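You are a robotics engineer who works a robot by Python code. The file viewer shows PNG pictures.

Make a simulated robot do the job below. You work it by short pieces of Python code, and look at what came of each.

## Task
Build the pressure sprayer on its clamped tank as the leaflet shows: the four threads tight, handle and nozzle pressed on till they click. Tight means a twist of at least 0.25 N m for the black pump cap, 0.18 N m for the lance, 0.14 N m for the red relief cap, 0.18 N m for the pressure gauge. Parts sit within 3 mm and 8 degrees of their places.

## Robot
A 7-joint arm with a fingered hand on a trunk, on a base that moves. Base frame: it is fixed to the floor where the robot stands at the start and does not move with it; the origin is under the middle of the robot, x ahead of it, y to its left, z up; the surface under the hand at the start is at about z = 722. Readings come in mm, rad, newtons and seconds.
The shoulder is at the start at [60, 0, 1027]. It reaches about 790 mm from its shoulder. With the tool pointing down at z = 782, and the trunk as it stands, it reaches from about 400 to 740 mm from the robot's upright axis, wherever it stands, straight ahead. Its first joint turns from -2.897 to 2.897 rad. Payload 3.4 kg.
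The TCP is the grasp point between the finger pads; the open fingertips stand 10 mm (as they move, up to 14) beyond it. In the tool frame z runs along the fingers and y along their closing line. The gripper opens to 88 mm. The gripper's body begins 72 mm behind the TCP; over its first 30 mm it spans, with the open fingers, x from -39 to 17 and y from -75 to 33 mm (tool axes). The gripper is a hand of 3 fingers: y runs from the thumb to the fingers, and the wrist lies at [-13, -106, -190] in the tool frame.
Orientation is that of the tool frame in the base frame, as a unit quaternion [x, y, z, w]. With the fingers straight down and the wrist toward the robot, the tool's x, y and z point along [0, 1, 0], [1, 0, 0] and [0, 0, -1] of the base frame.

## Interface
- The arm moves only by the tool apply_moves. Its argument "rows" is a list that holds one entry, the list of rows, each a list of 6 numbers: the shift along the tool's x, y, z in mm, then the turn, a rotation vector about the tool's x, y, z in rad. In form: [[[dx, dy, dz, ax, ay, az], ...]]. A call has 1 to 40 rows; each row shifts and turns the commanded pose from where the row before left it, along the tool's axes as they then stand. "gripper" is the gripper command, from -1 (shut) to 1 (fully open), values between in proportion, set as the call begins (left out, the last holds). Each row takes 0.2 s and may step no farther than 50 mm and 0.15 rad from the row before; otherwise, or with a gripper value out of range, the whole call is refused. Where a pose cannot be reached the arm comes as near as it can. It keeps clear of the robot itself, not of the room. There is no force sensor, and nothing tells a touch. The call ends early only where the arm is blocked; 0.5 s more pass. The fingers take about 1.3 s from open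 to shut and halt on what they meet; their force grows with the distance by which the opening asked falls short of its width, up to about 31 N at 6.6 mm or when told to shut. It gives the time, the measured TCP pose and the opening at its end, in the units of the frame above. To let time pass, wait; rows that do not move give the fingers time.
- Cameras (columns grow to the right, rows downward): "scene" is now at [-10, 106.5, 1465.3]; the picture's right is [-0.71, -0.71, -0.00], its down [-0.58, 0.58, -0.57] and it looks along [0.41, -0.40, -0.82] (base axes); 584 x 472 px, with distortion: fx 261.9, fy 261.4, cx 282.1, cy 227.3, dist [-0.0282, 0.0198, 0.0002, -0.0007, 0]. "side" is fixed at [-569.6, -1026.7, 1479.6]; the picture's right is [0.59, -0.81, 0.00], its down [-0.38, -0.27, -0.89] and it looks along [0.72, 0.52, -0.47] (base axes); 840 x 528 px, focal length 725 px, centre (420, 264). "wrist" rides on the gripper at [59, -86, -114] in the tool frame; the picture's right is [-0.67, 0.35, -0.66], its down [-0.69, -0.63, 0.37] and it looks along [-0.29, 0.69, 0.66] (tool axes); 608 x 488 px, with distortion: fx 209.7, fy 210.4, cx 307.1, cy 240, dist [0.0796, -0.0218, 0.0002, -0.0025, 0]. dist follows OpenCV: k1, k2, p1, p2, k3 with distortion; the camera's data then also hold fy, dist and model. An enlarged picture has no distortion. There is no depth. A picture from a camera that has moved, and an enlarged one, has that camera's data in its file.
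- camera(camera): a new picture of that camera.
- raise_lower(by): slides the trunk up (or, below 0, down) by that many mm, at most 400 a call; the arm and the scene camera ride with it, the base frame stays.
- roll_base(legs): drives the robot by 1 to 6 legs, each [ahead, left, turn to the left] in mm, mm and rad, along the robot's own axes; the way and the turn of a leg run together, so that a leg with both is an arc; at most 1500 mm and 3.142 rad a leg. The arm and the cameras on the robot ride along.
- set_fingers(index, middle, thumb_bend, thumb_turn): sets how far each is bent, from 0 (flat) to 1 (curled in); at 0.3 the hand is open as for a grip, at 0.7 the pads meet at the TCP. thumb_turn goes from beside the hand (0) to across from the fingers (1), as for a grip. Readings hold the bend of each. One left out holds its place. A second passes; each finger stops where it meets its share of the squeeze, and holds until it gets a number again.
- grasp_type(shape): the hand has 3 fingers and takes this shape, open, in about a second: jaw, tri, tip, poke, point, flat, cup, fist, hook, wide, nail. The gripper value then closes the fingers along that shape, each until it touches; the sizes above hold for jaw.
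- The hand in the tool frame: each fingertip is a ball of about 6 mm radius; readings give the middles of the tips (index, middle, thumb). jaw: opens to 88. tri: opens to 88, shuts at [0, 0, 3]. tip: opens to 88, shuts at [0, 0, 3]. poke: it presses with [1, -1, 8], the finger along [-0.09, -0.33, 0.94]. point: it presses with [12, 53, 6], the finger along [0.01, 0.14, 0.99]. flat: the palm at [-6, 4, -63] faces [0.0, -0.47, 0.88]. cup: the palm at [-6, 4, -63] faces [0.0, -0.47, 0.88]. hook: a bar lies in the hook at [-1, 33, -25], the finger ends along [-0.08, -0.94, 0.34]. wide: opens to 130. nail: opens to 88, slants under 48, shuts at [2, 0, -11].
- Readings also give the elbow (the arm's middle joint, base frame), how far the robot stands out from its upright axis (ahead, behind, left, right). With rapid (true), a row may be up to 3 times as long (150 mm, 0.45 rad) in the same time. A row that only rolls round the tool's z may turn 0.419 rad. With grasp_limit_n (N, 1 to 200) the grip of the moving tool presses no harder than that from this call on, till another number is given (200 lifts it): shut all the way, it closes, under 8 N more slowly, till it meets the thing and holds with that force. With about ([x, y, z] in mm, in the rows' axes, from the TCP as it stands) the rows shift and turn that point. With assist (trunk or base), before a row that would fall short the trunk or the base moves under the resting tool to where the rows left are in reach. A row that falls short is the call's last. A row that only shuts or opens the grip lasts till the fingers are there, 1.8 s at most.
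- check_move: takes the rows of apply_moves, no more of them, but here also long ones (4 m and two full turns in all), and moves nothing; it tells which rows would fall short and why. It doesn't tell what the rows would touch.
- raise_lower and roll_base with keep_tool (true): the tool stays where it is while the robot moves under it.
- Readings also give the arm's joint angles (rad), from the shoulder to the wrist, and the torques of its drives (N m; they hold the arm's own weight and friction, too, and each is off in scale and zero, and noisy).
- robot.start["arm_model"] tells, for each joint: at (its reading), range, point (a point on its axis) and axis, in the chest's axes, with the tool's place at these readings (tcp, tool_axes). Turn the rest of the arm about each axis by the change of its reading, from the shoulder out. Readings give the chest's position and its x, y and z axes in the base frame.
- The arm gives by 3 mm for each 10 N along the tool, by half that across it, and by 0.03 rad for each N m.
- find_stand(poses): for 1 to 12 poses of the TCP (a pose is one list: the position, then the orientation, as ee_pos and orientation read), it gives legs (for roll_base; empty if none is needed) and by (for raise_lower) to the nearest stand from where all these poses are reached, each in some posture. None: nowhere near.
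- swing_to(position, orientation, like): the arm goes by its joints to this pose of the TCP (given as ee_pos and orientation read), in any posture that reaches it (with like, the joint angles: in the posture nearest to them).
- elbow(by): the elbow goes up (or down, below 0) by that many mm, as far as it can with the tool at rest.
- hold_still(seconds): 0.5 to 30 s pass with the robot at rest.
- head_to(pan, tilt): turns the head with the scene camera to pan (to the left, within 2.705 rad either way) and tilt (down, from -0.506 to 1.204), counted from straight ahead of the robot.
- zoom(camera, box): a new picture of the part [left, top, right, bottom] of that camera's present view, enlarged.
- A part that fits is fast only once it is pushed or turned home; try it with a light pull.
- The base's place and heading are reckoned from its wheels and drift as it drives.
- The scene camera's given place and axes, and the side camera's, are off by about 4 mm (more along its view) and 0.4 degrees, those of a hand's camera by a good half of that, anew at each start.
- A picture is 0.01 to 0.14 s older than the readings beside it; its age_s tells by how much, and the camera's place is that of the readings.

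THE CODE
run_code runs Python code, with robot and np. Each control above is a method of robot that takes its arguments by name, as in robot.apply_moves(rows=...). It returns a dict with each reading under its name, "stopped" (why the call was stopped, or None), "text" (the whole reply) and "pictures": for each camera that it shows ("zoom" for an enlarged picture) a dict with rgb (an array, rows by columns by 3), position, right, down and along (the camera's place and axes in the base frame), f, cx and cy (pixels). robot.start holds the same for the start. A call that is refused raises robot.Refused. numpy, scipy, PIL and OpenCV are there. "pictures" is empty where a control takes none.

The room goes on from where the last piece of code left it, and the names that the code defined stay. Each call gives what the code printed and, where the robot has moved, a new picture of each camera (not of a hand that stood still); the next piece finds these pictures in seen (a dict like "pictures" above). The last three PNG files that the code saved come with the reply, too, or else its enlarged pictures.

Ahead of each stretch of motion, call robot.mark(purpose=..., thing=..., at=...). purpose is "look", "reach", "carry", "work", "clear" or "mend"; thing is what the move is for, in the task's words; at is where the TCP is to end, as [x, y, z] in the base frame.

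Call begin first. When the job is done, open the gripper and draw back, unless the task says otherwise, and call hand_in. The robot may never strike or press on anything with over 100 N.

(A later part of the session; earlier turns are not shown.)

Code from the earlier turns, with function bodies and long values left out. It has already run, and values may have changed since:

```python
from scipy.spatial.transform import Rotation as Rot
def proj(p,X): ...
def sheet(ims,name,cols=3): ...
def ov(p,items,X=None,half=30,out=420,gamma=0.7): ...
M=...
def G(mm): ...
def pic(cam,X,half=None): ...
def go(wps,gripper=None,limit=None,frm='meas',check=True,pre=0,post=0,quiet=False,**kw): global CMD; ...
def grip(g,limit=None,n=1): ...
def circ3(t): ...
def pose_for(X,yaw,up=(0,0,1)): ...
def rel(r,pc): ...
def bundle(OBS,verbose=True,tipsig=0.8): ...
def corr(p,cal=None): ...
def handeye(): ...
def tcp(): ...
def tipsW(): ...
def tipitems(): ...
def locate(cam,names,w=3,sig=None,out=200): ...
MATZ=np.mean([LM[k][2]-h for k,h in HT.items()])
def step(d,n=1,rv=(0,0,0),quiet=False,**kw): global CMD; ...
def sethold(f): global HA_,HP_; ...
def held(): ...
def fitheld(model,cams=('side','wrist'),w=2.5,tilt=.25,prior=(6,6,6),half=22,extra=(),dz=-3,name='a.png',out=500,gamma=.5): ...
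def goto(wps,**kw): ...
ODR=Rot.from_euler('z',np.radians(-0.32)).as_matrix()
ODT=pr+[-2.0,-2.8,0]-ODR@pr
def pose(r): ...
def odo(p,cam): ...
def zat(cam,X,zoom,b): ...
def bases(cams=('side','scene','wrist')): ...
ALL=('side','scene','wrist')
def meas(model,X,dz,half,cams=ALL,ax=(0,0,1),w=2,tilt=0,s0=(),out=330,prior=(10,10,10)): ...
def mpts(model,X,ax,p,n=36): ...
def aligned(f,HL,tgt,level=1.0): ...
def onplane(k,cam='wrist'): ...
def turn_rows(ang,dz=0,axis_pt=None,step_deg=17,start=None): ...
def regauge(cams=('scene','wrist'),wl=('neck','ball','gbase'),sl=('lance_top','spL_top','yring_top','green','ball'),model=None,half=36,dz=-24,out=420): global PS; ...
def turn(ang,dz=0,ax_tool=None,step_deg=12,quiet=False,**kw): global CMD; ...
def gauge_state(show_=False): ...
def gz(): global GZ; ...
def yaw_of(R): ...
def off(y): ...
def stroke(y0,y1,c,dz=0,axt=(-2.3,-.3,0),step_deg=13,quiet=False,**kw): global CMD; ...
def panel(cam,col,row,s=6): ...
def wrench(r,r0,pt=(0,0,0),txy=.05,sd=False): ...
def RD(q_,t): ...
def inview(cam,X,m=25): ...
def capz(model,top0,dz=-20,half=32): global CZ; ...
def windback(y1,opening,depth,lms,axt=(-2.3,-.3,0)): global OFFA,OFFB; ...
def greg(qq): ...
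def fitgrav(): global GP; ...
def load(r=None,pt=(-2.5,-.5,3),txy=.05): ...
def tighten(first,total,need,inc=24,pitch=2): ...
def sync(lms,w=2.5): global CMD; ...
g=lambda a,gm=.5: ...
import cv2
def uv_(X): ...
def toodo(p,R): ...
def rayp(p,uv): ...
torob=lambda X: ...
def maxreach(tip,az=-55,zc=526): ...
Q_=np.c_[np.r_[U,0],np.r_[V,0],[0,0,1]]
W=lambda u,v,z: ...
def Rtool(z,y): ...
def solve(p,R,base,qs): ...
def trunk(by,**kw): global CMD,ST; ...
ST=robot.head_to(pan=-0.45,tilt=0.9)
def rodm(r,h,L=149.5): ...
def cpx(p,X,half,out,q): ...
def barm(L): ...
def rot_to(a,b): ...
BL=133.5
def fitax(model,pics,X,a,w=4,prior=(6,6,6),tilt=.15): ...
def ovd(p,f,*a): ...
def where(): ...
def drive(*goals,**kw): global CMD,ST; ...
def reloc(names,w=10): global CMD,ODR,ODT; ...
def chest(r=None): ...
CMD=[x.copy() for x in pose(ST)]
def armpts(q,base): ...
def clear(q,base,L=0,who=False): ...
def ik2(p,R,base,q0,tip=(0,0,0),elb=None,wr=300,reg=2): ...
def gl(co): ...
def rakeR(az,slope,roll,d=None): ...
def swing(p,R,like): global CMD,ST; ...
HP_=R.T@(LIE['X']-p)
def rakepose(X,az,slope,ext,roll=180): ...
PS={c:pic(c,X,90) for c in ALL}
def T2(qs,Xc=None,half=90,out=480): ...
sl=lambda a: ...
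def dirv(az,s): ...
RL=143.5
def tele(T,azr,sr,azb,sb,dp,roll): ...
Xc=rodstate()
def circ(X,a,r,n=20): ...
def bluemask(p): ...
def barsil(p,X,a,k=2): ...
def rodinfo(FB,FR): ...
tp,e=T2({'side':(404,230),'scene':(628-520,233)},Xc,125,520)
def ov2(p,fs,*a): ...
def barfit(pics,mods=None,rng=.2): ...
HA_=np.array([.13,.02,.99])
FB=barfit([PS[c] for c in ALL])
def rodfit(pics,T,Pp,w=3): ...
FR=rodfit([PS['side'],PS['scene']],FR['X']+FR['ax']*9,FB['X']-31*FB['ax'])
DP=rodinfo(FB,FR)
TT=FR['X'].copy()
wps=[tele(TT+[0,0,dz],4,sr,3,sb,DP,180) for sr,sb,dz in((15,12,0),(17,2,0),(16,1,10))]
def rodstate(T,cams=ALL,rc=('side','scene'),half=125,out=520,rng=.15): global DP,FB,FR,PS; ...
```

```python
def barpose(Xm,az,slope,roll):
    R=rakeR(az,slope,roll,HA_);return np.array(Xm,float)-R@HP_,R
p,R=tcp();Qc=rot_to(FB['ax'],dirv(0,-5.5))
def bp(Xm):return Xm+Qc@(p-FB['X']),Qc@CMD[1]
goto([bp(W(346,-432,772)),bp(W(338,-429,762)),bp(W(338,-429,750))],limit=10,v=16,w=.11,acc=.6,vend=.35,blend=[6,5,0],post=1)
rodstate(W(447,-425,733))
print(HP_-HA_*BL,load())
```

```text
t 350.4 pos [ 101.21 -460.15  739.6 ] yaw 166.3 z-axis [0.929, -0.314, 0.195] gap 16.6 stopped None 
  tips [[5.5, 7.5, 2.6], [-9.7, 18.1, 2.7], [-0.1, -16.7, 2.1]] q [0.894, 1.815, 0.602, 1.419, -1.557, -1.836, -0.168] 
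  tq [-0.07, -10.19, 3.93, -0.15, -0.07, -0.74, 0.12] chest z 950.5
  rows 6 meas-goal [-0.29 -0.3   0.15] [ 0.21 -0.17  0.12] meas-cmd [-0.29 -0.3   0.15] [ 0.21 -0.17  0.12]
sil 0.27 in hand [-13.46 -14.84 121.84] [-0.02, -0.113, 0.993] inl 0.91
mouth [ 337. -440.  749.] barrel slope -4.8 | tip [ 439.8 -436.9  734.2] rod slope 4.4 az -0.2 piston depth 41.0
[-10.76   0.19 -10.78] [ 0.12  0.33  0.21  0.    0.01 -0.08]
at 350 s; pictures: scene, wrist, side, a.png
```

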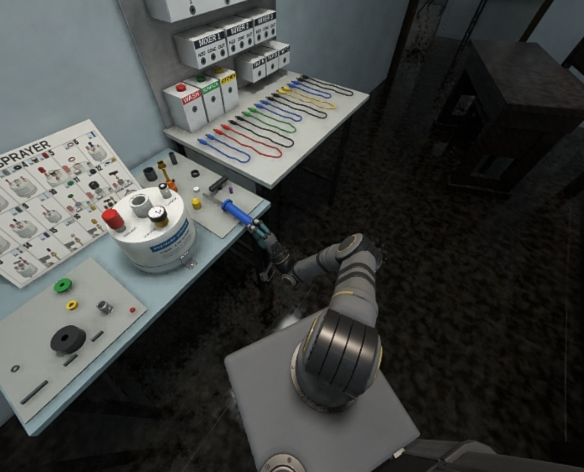

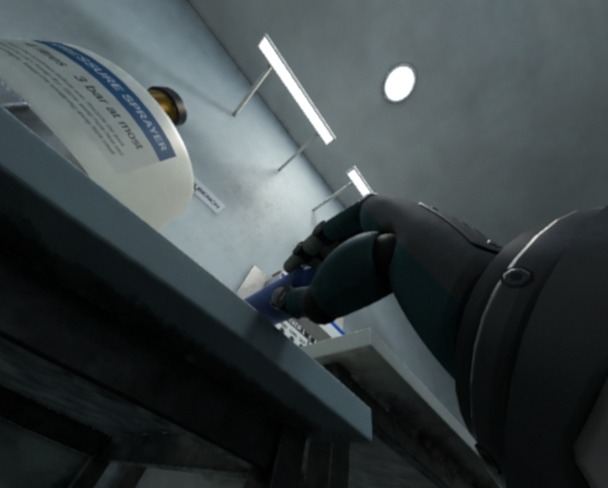

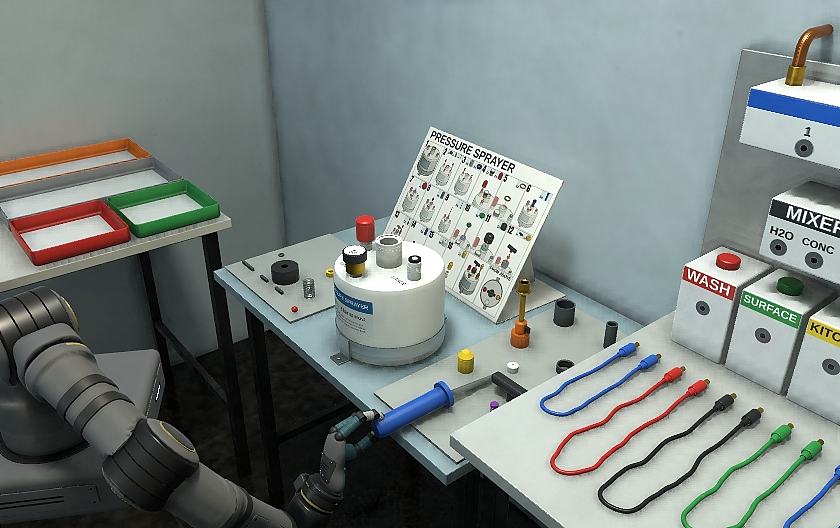

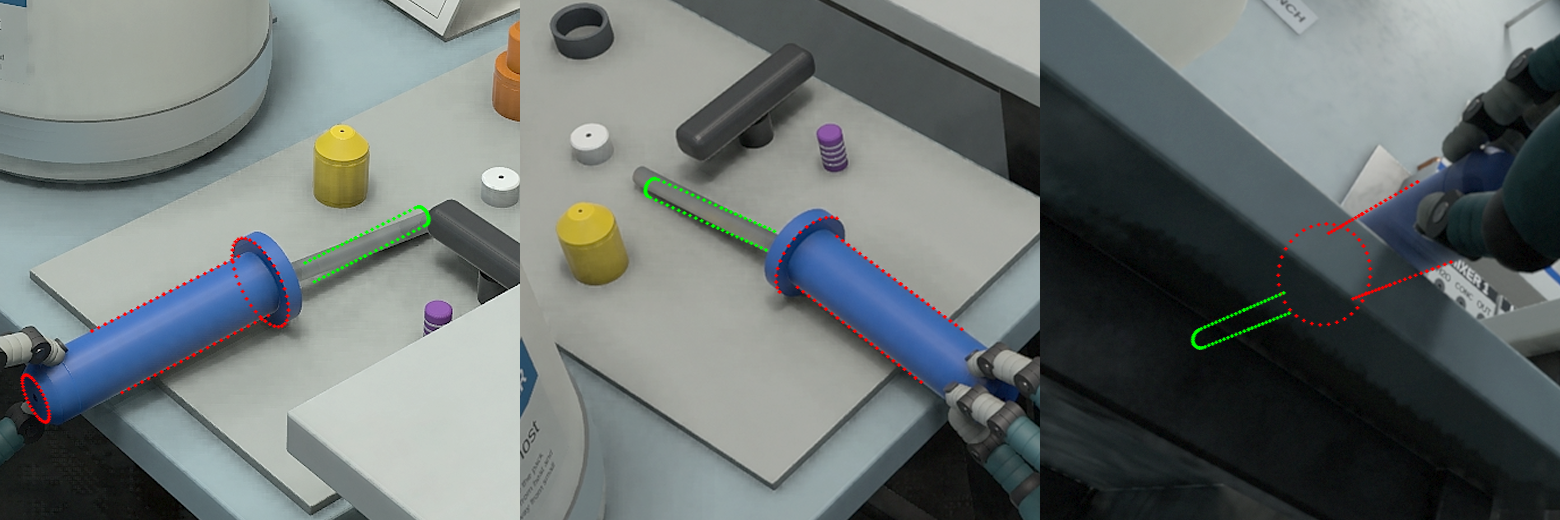

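```python
grip(G(52),limit=200)
bases(('side','scene'));PS={c:pic(c,FB['X'],125) for c in('side','scene')}
LIE=fitax(M['bar2'],[PS['side'],PS['scene']],FB['X'],FB['ax'],w=5);print(uv_(LIE['X']),sl(LIE['ax']),LIE['inl'])
az=np.degrees(np.arctan2(*(Q_.T@LIE['ax'])[1::-1]));sb=sl(LIE['ax']);E=LIE['X']-LIE['ax']*(BL-14);Zt=np.array([0,0,1.])
wps=[(E-rakeR(az,sb,r_,Zt)@np.array([0,0,3+bk]),rakeR(az,sb,r_,Zt)) for r_,bk in((160,16),(90,24),(0,20))]
q=np.array(ST['joint angles']);base=where()
for p_,R_ in wps:q,e,er=ik2(p_,R_,base,q,reg=.5);print(q.round(2),round(e,1),clear(q,base))
go(wps,frm='cmd',w=.145,v=14,blend=[5,5,0],post=1)
bases();p,R=tcp();print('grip point in tool',R.T@(E-p),'elbow',uv_(ODR@ST['elbow']+ODT))
PS={c:pic(c,E+LIE['ax']*50,100) for c in ALL};f=fitax(M['bar2'],[PS['side'],PS['scene']],LIE['X'],LIE['ax'],w=4);print(f['X']-LIE['X'])
sheet([ov2(PS[c],[f]+tipitems(),E+LIE['ax']*50,100,480) for c in ALL],'a.png')
```

```text
t 352.0 pos [ 101.01 -460.25  739.4 ] yaw 166.0 z-axis [0.929, -0.314, 0.196] gap 51.4 stopped None 
  tips [[4.7, 32.2, 3.2], [-10.1, 32.5, 3.5], [-0.2, -33.3, 3.3]] q [0.894, 1.817, 0.6, 1.417, -1.557, -1.838, -0.166] 
  tq [0.12, -10.48, 3.92, 0.09, -0.05, -0.51, 0.07] chest z 950.5
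[ 337. -439.  748.] -5.942836632050835 0.9565217391304348
[ 1.01  1.78  0.59  1.62 -1.43 -1.76  0.03] 0.0 (20, 'thumb', 'wtop')
[ 1.33  1.81  0.76  2.14 -0.92 -1.36  0.58] 0.0 (29, 'thumb', 'wtop')
[ 1.56  1.45  1.07  2.27  0.13 -0.27  1.33] 0.0 (22, 'fing', 'wtop')
t 358.2 pos [  78.05 -465.14  734.5 ] yaw -17.8 z-axis [0.942, -0.318, 0.106] gap 51.4 stopped None 
  tips [[4.7, 32.2, 3.2], [-10.1, 32.5, 3.5], [-0.2, -33.3, 3.3]] q [1.583, 1.51, 1.089, 2.264, 0.29, -0.276, 1.134] 
  tq [-0.33, -7.12, 5.44, 0.86, -0.27, 0.17, -0.04] chest z 950.1
  rows 25 meas-goal [-0.62  0.11  0.82] [ 0.04 -0.16  0.05] meas-cmd [-0.62  0.11  0.82] [ 0.04 -0.16  0.05]
grip point in tool [-0.08  0.94 23.54] elbow [-284. -430.  950.]
[ 0.02 -0.06  0.  ]
at 358 s; pictures: scene, wrist, side, a.png
```

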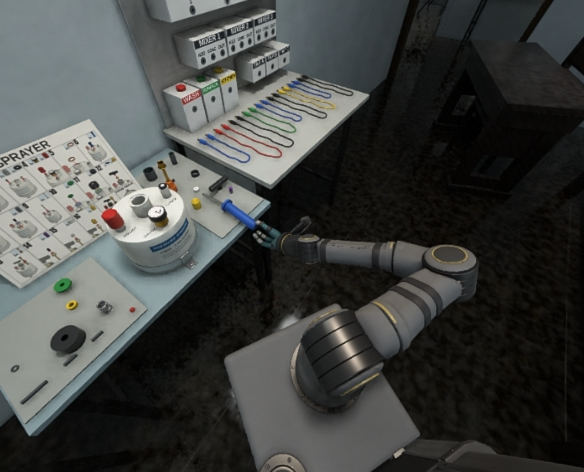

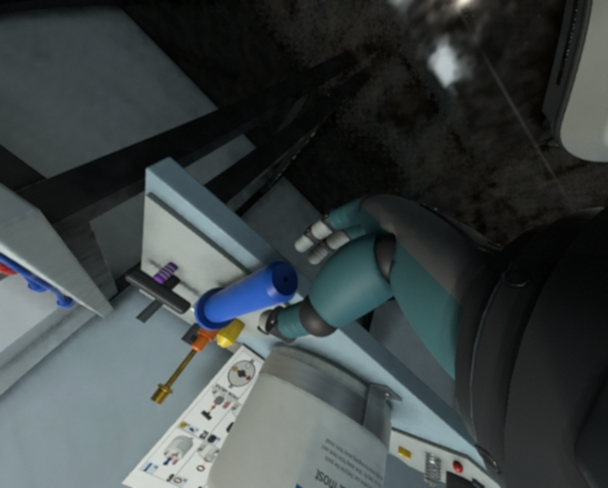

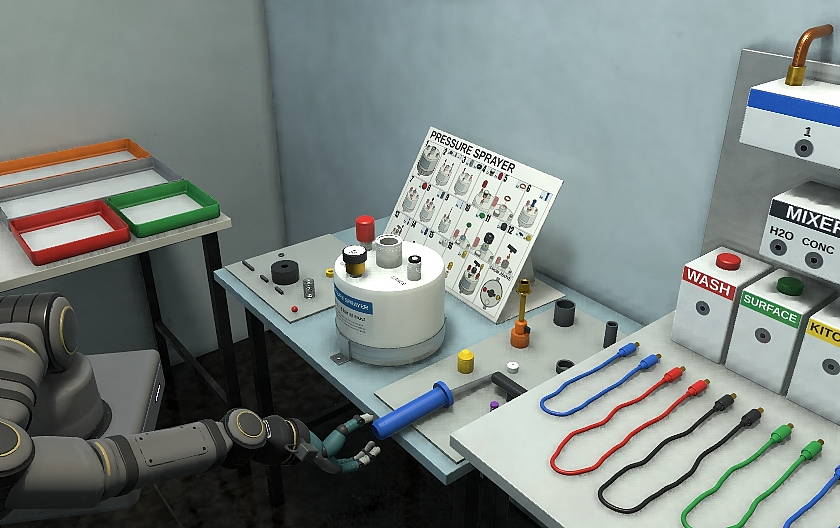

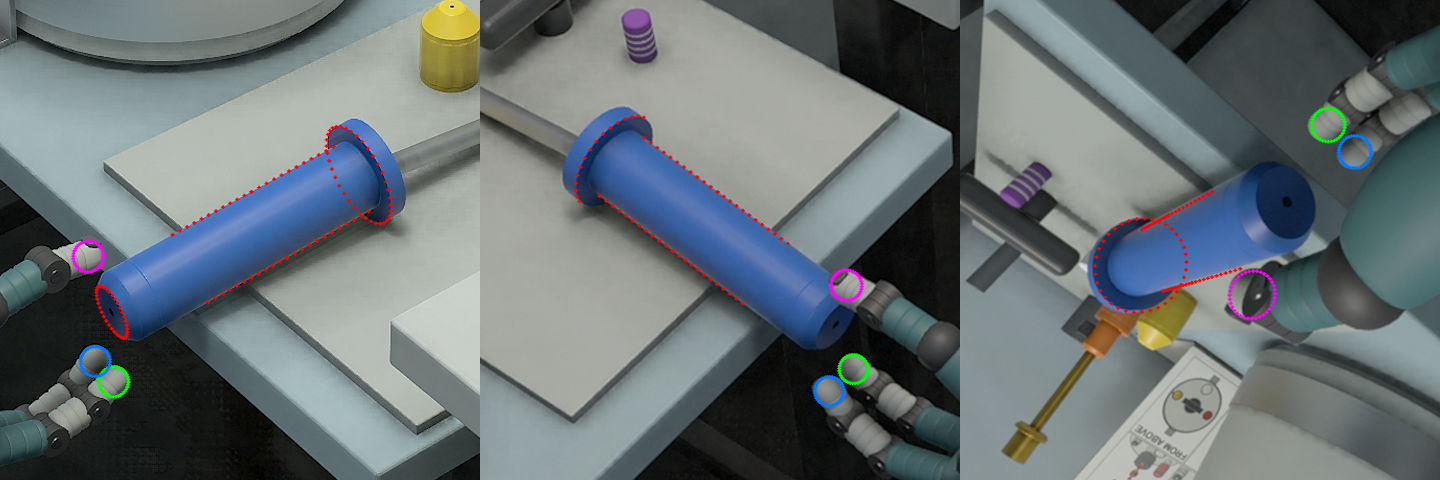

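```python
R=CMD[1];go([(CMD[0]+R@np.array([-.1,.6,20.5]),R)],frm='cmd',v=9,gripper=G(42),quiet=True)
grip(G(24),n=2)
p,R=pose(ST);HP_=R.T@(LIE['X']-p);HA_=R.T@LIE['ax']
Qc=Rot.from_rotvec(np.cross(LIE['ax'],[0,0,1])*np.radians(4)).as_matrix()
go([(CMD[0]+[0,0,30],Qc@CMD[1])],frm='cmd',v=9,post=5)
def barfit(pics,mods=None,rng=.2,x0=None):
    p,R=tcp();ms=[bluemask(q)[::2,::2][:q['rgb'].shape[0]//2,:q['rgb'].shape[1]//2] for q in pics];best=None
    piv=HP_+HA_*(3-HP_[2])/HA_[2];ln=np.linalg.norm(HP_-piv)
    for dx in np.arange(-rng,rng+.001,.025):
        for dy in np.arange(-rng,rng+.001,.025):
            d=HA_+[dx,dy,0];d/=np.linalg.norm(d);a=R@d;X=p+R@piv+a*ln;sc_=0
            for q,m in zip(pics,ms):s=barsil(q,X,a)>0;sc_+=(2.*(s&m).sum()-s.sum())/max(1,s.sum())
            if best is None or sc_>best[0]:best=(sc_,X,a)
    print('sil %.2f'%(best[0]/len(pics)),end=' ');return fitax(mods or M['bar2'],pics,best[1],best[2],w=2.5,prior=(4,4,4),tilt=.06)
def pivot():piv=HP_+HA_*(3-HP_[2])/HA_[2];print('axis at the pads',piv,'depth %.1f'%(BL-np.linalg.norm(HP_-piv)),ST['fingertips'],'t',ST['time'])
M['bar2']['wrist']=[('s',15.5,-25,-60),('s',15.5,-60,-105),('c',22.7,-8,'a')]
DP=31;rodstate(None,rng=.25);pivot()
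```

```text
t 361.4 pos [  97.17 -471.    735.8 ] yaw -17.4 z-axis [0.94, -0.323, 0.107] gap 24.9 stopped None 
  tips [[5.0, 20.1, 3.2], [-8.9, 16.8, 3.1], [0.0, -20.3, 1.9]] q [1.506, 1.522, 1.108, 2.211, 0.312, -0.297, 1.147] 
  tq [-0.41, -8.13, 5.44, 0.78, -0.1, 0.15, 0.01] chest z 950.1
t 364.1 pos [  97.96 -471.81  765.4 ] yaw -18.6 z-axis [0.934, -0.314, 0.172] gap 25.1 stopped None 
  tips [[5.0, 20.1, 3.2], [-8.7, 18.2, 2.9], [-0.4, -20.5, 3.1]] q [1.557, 1.529, 1.162, 2.251, 0.298, -0.286, 1.15] 
  tq [0.1, -7.25, 6.3, 1.0, -0.25, 0.35, -0.01] chest z 950.1
  rows 11 meas-goal [-0.11 -0.08  0.19] [-0.01 -0.    0.12] meas-cmd [-0.11 -0.08  0.19] [-0.01 -0.    0.12]
sil 0.68 in hand [-15.84  25.79 123.25] [-0.136, 0.195, 0.971] inl 0.68
mouth [ 343. -423.  761.] barrel slope 1.4 | tip [ 455.8 -416.1  730.7] rod slope 12.6 az 3.6 piston depth 26.5
axis at the pads [0.95 1.6  3.  ] depth 9.7 [[5.0, 20.1, 3.2], [-8.7, 18.2, 2.9], [-0.4, -20.5, 3.1]] t 364.1
at 364 s; pictures: scene, wrist, side, a.png
```

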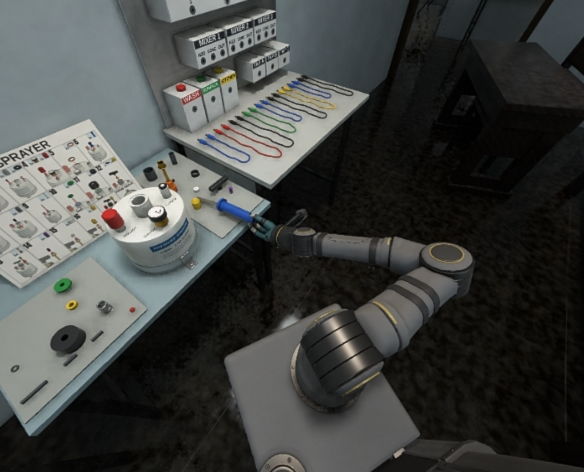

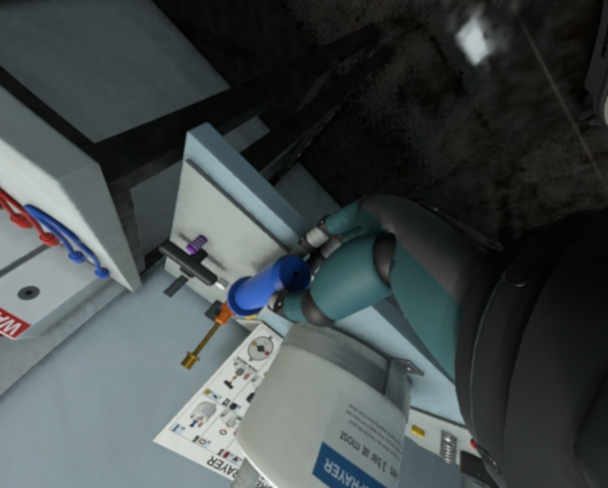

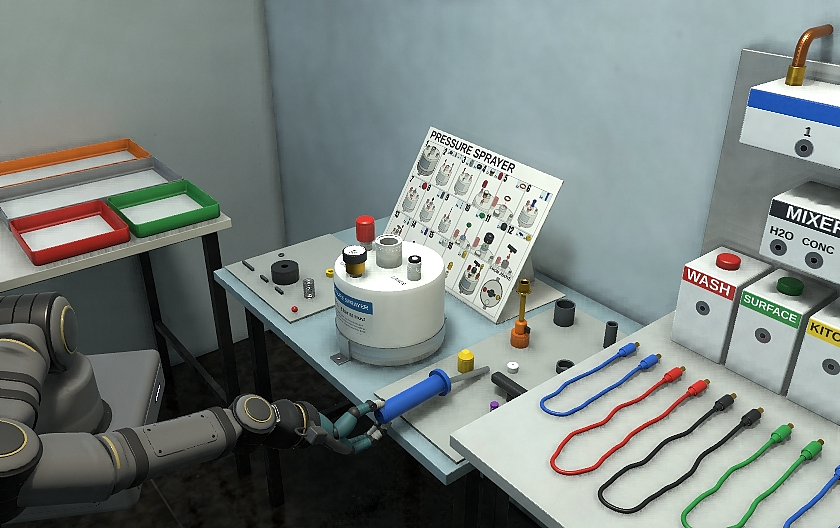

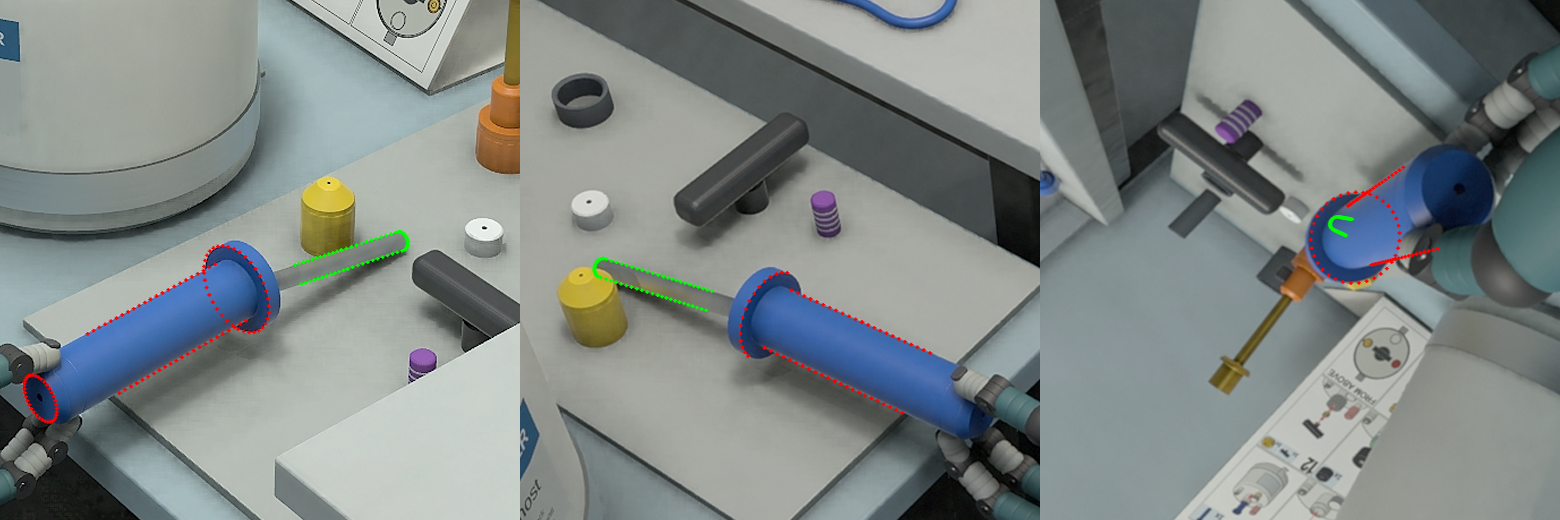

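```python
p,R=tcp();piv=p+R@(HP_+HA_*(3-HP_[2])/HA_[2])
# lay it back: closed end 195, axis about 7 deg up; the hand is turned to line up with the barrel
R3=rakeR(2,-12,0,Zt);Eg=W(205,-431,735.5)
goto([(Eg+W(0,0,30)-R3@[1,1,3],R3),(Eg-rakeR(1,-7,0,Zt)@[1,0,3],rakeR(1,-7,0,Zt))],v=10,w=.05,blend=[6,0],post=1,quiet=True)
grip(G(40))
bases();PS={c:pic(c,W(300,-425,745),125) for c in ALL};HA_=np.array([HA_[0],0,1.]);HA_/=np.linalg.norm(HA_);HP_=np.array([1,0,3])+HA_*123
LIE=barfit([PS['side'],PS['scene']],rng=.15);az=np.degrees(np.arctan2(*(Q_.T@LIE['ax'])[1::-1]));sb=sl(LIE['ax']);print(uv_(LIE['X']),az,sb,LIE['inl'])
FR=rodfit([PS['side'],PS['scene']],LIE['X']*[1,1,0]+dirv(az,0)*116+[0,0,731],LIE['X']-27*LIE['ax'],w=8);DP=rodinfo(LIE,FR)
sheet([ov2(PS[c],[LIE,FR],W(300,-425,745),150,500) for c in ALL],'a.png')
```

```text
t 367.5 pos [  83.21 -467.91  735.7 ] yaw -14.7 z-axis [0.963, -0.238, 0.125] gap 38.3 stopped None 
  tips [[4.9, 26.2, 3.1], [-9.4, 27.5, 2.8], [-0.2, -25.8, 2.2]] q [1.55, 1.477, 1.077, 2.199, 0.295, -0.145, 1.119] 
  tq [0.13, -7.96, 5.83, 0.85, -0.11, 0.27, -0.01] chest z 950.1
sil 0.80 [ 328. -414.  748.] 8.566703953409164 -6.731730908281257 0.9510869565217391
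mouth [ 328. -414.  748.] barrel slope -6.7 | tip [ 443.2 -399.2  735.1] rod slope 4.0 az 7.5 piston depth 27.0
at 368 s; pictures: scene, wrist, side, a.png
```

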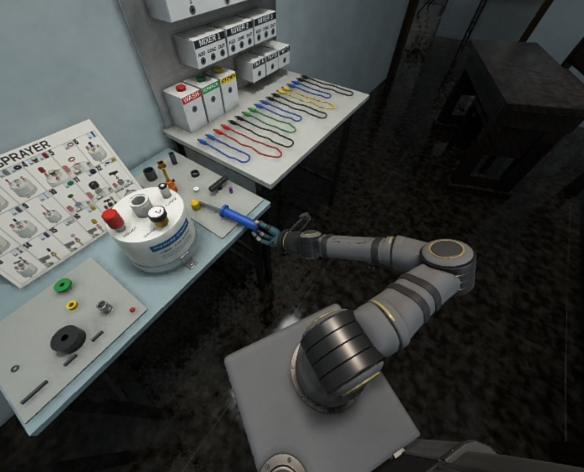

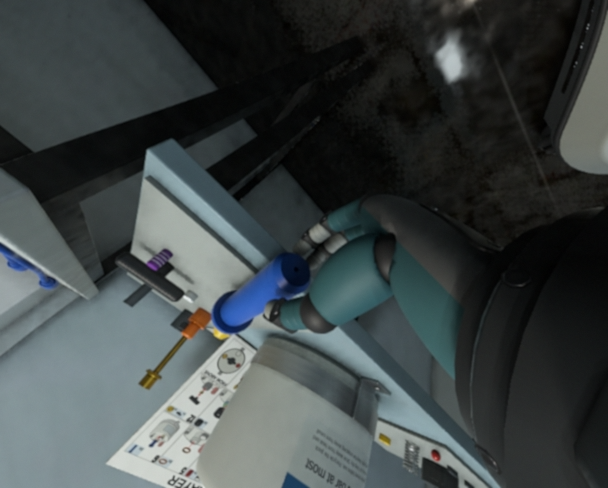

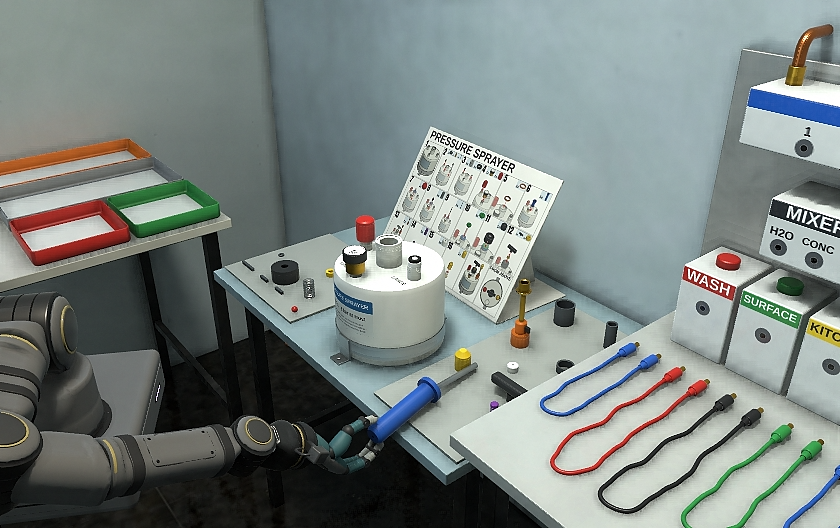

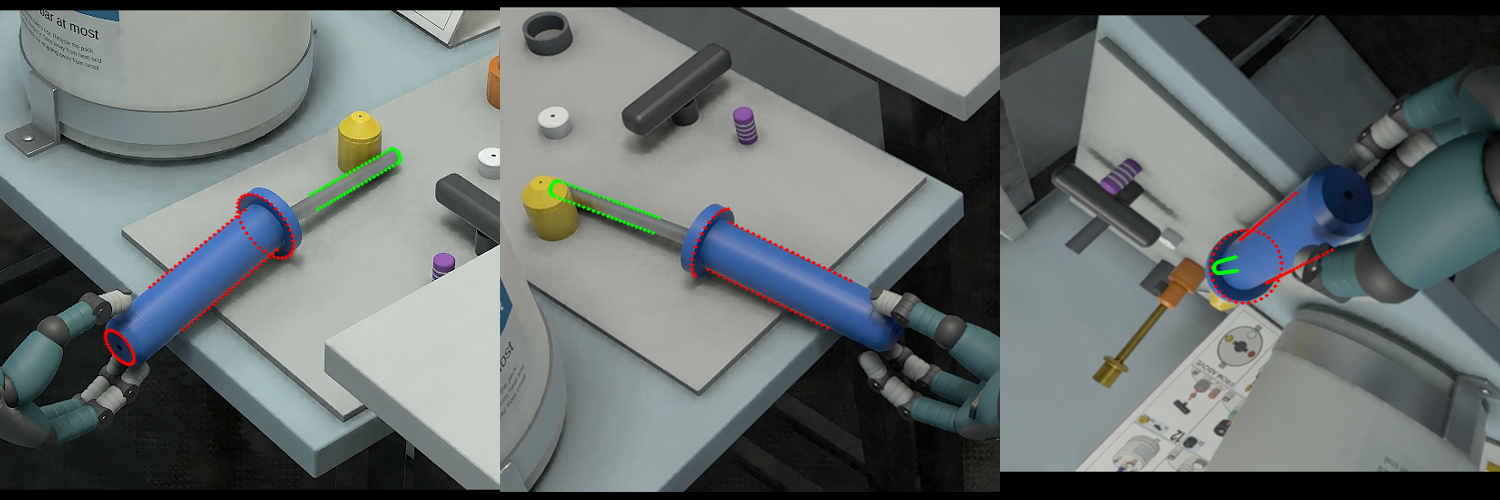

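```python
E=LIE['X']-LIE['ax']*(BL-21);R3=rakeR(az,sb,0,Zt)
goto([(E-R3@np.array([-.3,0,3]),R3)],v=6,w=.05,post=1,quiet=True)
bases();p,R=tcp();print('grip point in tool',R.T@(E-p))
grip(G(21.5),n=2)
p,R=pose(ST);HP_=R.T@(LIE['X']-p);HA_=R.T@LIE['ax']
R4=rakeR(1,-13,0,Zt)
go([(CMD[0]+W(0,-2,42),R4)],frm='cmd',v=10,w=.05,post=3)
rodstate(None,rng=.25);pivot()
```

```text
grip point in tool [-0.43 -0.38  2.87]
t 370.8 pos [  96.16 -471.98  734.5 ] yaw -6.9 z-axis [0.987, -0.109, 0.119] gap 23.6 stopped None 
  tips [[5.3, 17.8, 2.3], [-8.4, 17.0, 3.1], [0.1, -20.5, 2.4]] q [1.443, 1.391, 1.045, 2.079, 0.323, 0.044, 1.126] 
  tq [-0.36, -9.05, 5.54, -0.11, 0.06, 0.14, 0.04] chest z 950.1
t 373.5 pos [  96.64 -473.49  775.7 ] yaw -14.0 z-axis [0.946, -0.235, 0.224] gap 22.3 stopped None 
  tips [[4.8, 17.9, 3.2], [-8.4, 17.0, 3.1], [0.6, -18.8, 2.8]] q [1.58, 1.513, 1.164, 2.208, 0.304, -0.127, 1.108] 
  tq [0.06, -7.86, 6.46, 0.93, -0.12, 0.41, -0.02] chest z 950.1
  rows 10 meas-goal [-0.61 -0.18 -0.4 ] [ 0.01  0.05 -0.03] meas-cmd [-0.61 -0.18 -0.4 ] [ 0.01  0.05 -0.03]
sil 0.68 in hand [ -1.94   4.63 114.07] [-0.012, 0.048, 0.999] inl 0.82
mouth [ 327. -429.  797.] barrel slope -10.2 | tip [ 442.7 -424.7  789.3] rod slope 1.0 az 2.0 piston depth 28.5
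axis at the pads [-0.57 -0.74  3.  ] depth 22.3 [[4.8, 17.9, 3.2], [-8.4, 17.0, 3.1], [0.6, -18.8, 2.8]] t 373.5
at 373 s; pictures: scene, wrist, side, a.png
```

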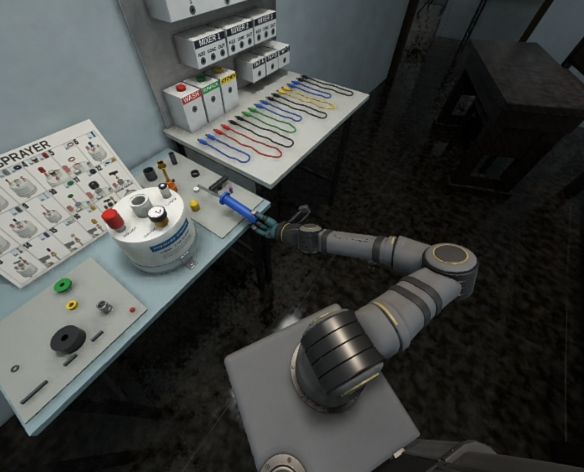

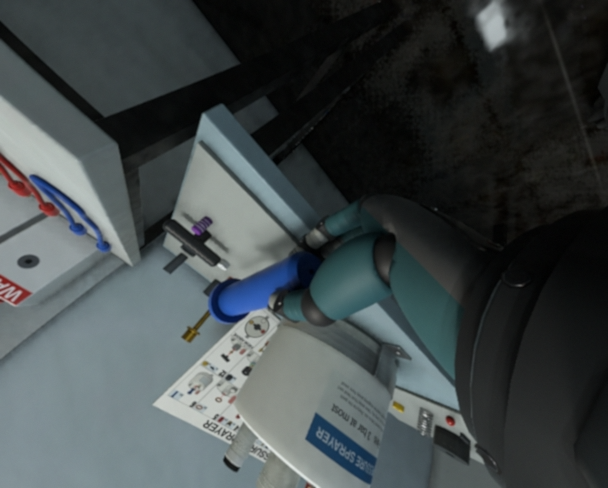

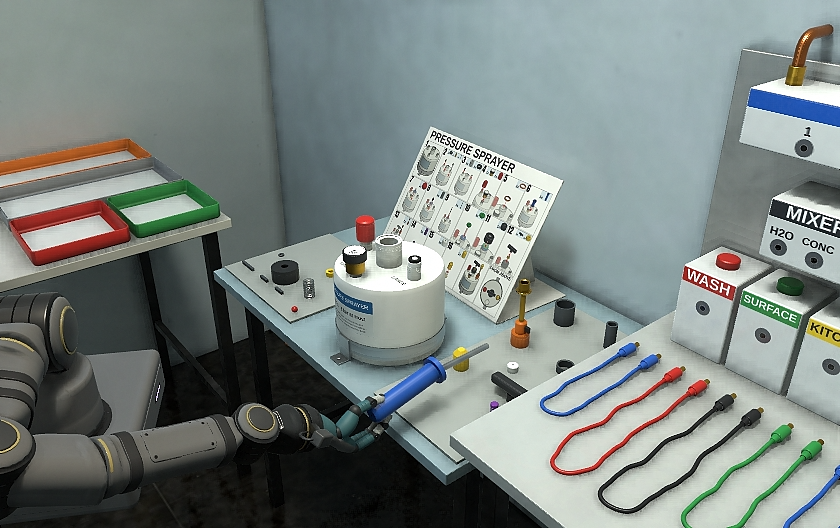

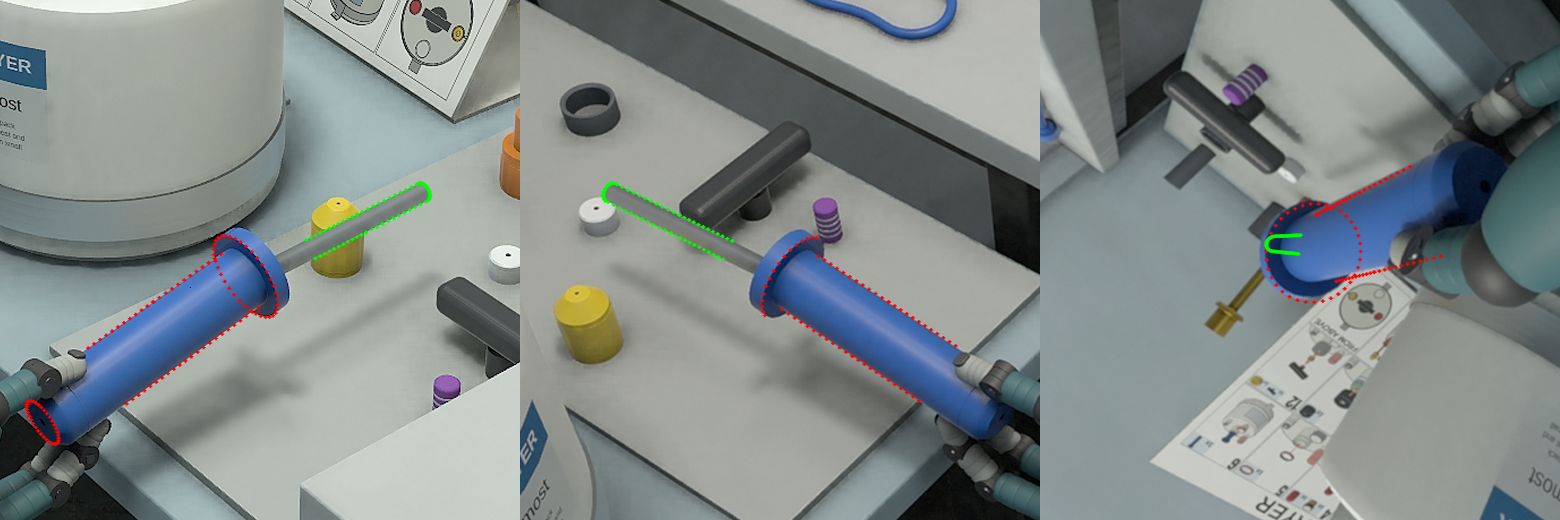

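```python
TT=W(400,-430,MATZ+4+6)
goto([tele(TT+W(20,0,35),1,14,1,3,DP,0),tele(TT+[0,0,3],0,31,0,20,DP,0)],v=16,w=.09,blend=[10,0],post=6)
rodstate(None);pivot()
```

```text
t 376.6 pos [  80.94 -465.68  841.  ] yaw 165.8 z-axis [0.922, -0.253, -0.294] gap 23.5 stopped None 
  tips [[7.0, 18.2, 4.3], [-9.2, 17.7, 2.1], [0.3, -19.3, 3.0]] q [1.079, 0.278, 0.862, 2.194, 0.632, 0.374, 1.799] 
  tq [0.13, -6.2, 1.49, -4.28, 0.19, -0.21, -0.01] chest z 950.1
  rows 14 meas-goal [ 1.42  0.64 -1.01] [-0.14 -0.08  0.34] meas-cmd [ 1.42  0.64 -1.01] [-0.14 -0.08  0.34]
sil 0.72 in hand [ -4.64   9.06 112.09] [-0.037, 0.087, 0.996] inl 0.79
mouth [ 302. -425.  799.] barrel slope 22.1 | tip [ 397.7 -420.7  730.3] rod slope 33.4 az 2.6 piston depth 26.5
axis at the pads [-0.59 -0.44  3.  ] depth 23.9 [[7.0, 18.2, 4.3], [-9.2, 17.7, 2.1], [0.3, -19.3, 3.0]] t 376.6
at 377 s; pictures: scene, wrist, side, a.png
```

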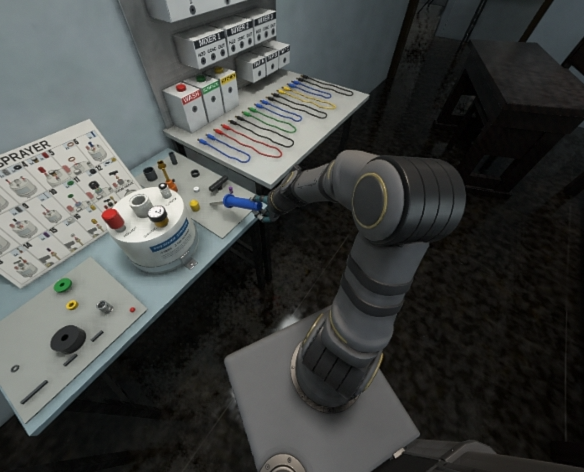

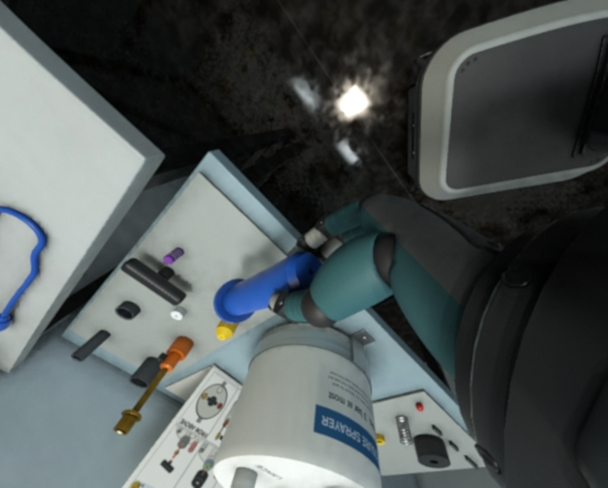

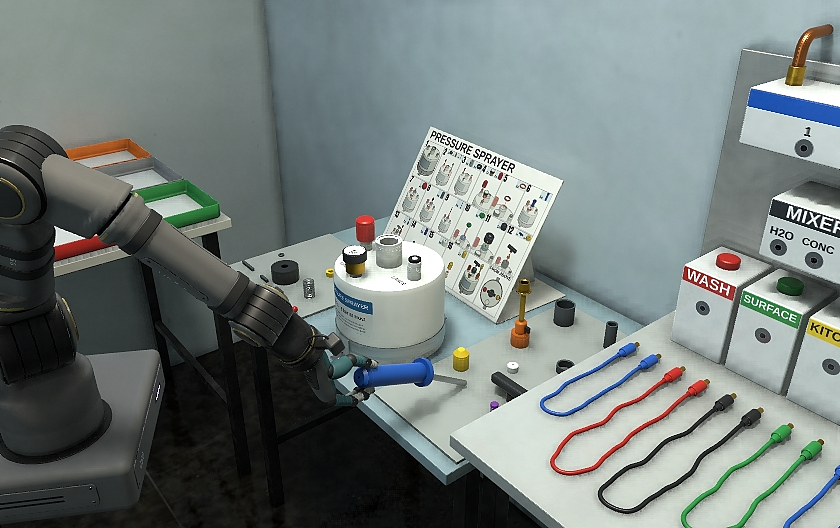

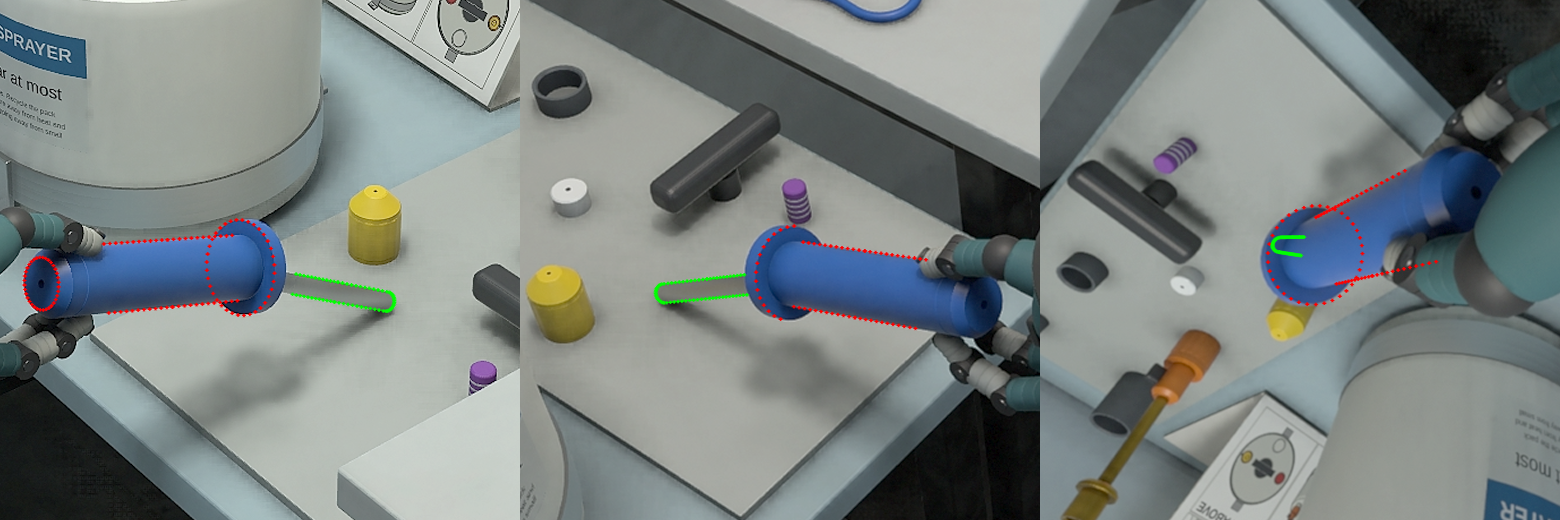

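```python
go([(CMD[0]+W(-3,0,-3),CMD[1]),(CMD[0]+W(-24,0,-3),CMD[1])],frm='cmd',v=6,blend=[1,0],post=1)
rodstate(FR['X']+W(-22,0,0));pivot()
```

```text
t 379.1 pos [  54.92 -459.44  838.2 ] yaw 165.8 z-axis [0.922, -0.253, -0.294] gap 22.0 stopped None 
  tips [[7.0, 18.2, 4.3], [-9.1, 16.4, 2.5], [0.3, -19.3, 3.0]] q [1.222, 0.23, 0.935, 2.265, 0.744, 0.4, 1.649] 
  tq [-0.04, -5.07, 1.16, -4.12, 0.17, -0.1, 0.02] chest z 950.1
  rows 8 meas-goal [-1.41  0.71 -0.81] [-0.14 -0.08  0.34] meas-cmd [-1.41  0.71 -0.81] [-0.14 -0.08  0.34]
sil 0.69 in hand [ -3.37   7.7  114.12] [-0.027, 0.076, 0.997] inl 0.73
mouth [ 278. -427.  797.] barrel slope 21.5 | tip [ 374.5 -423.   730. ] rod slope 32.4 az 2.3 piston depth 26.5
axis at the pads [-0.32 -0.75  3.  ] depth 22.0 [[7.0, 18.2, 4.3], [-9.1, 16.4, 2.5], [0.3, -19.3, 3.0]] t 379.1
at 379 s; pictures: scene, wrist, side, a.png
```

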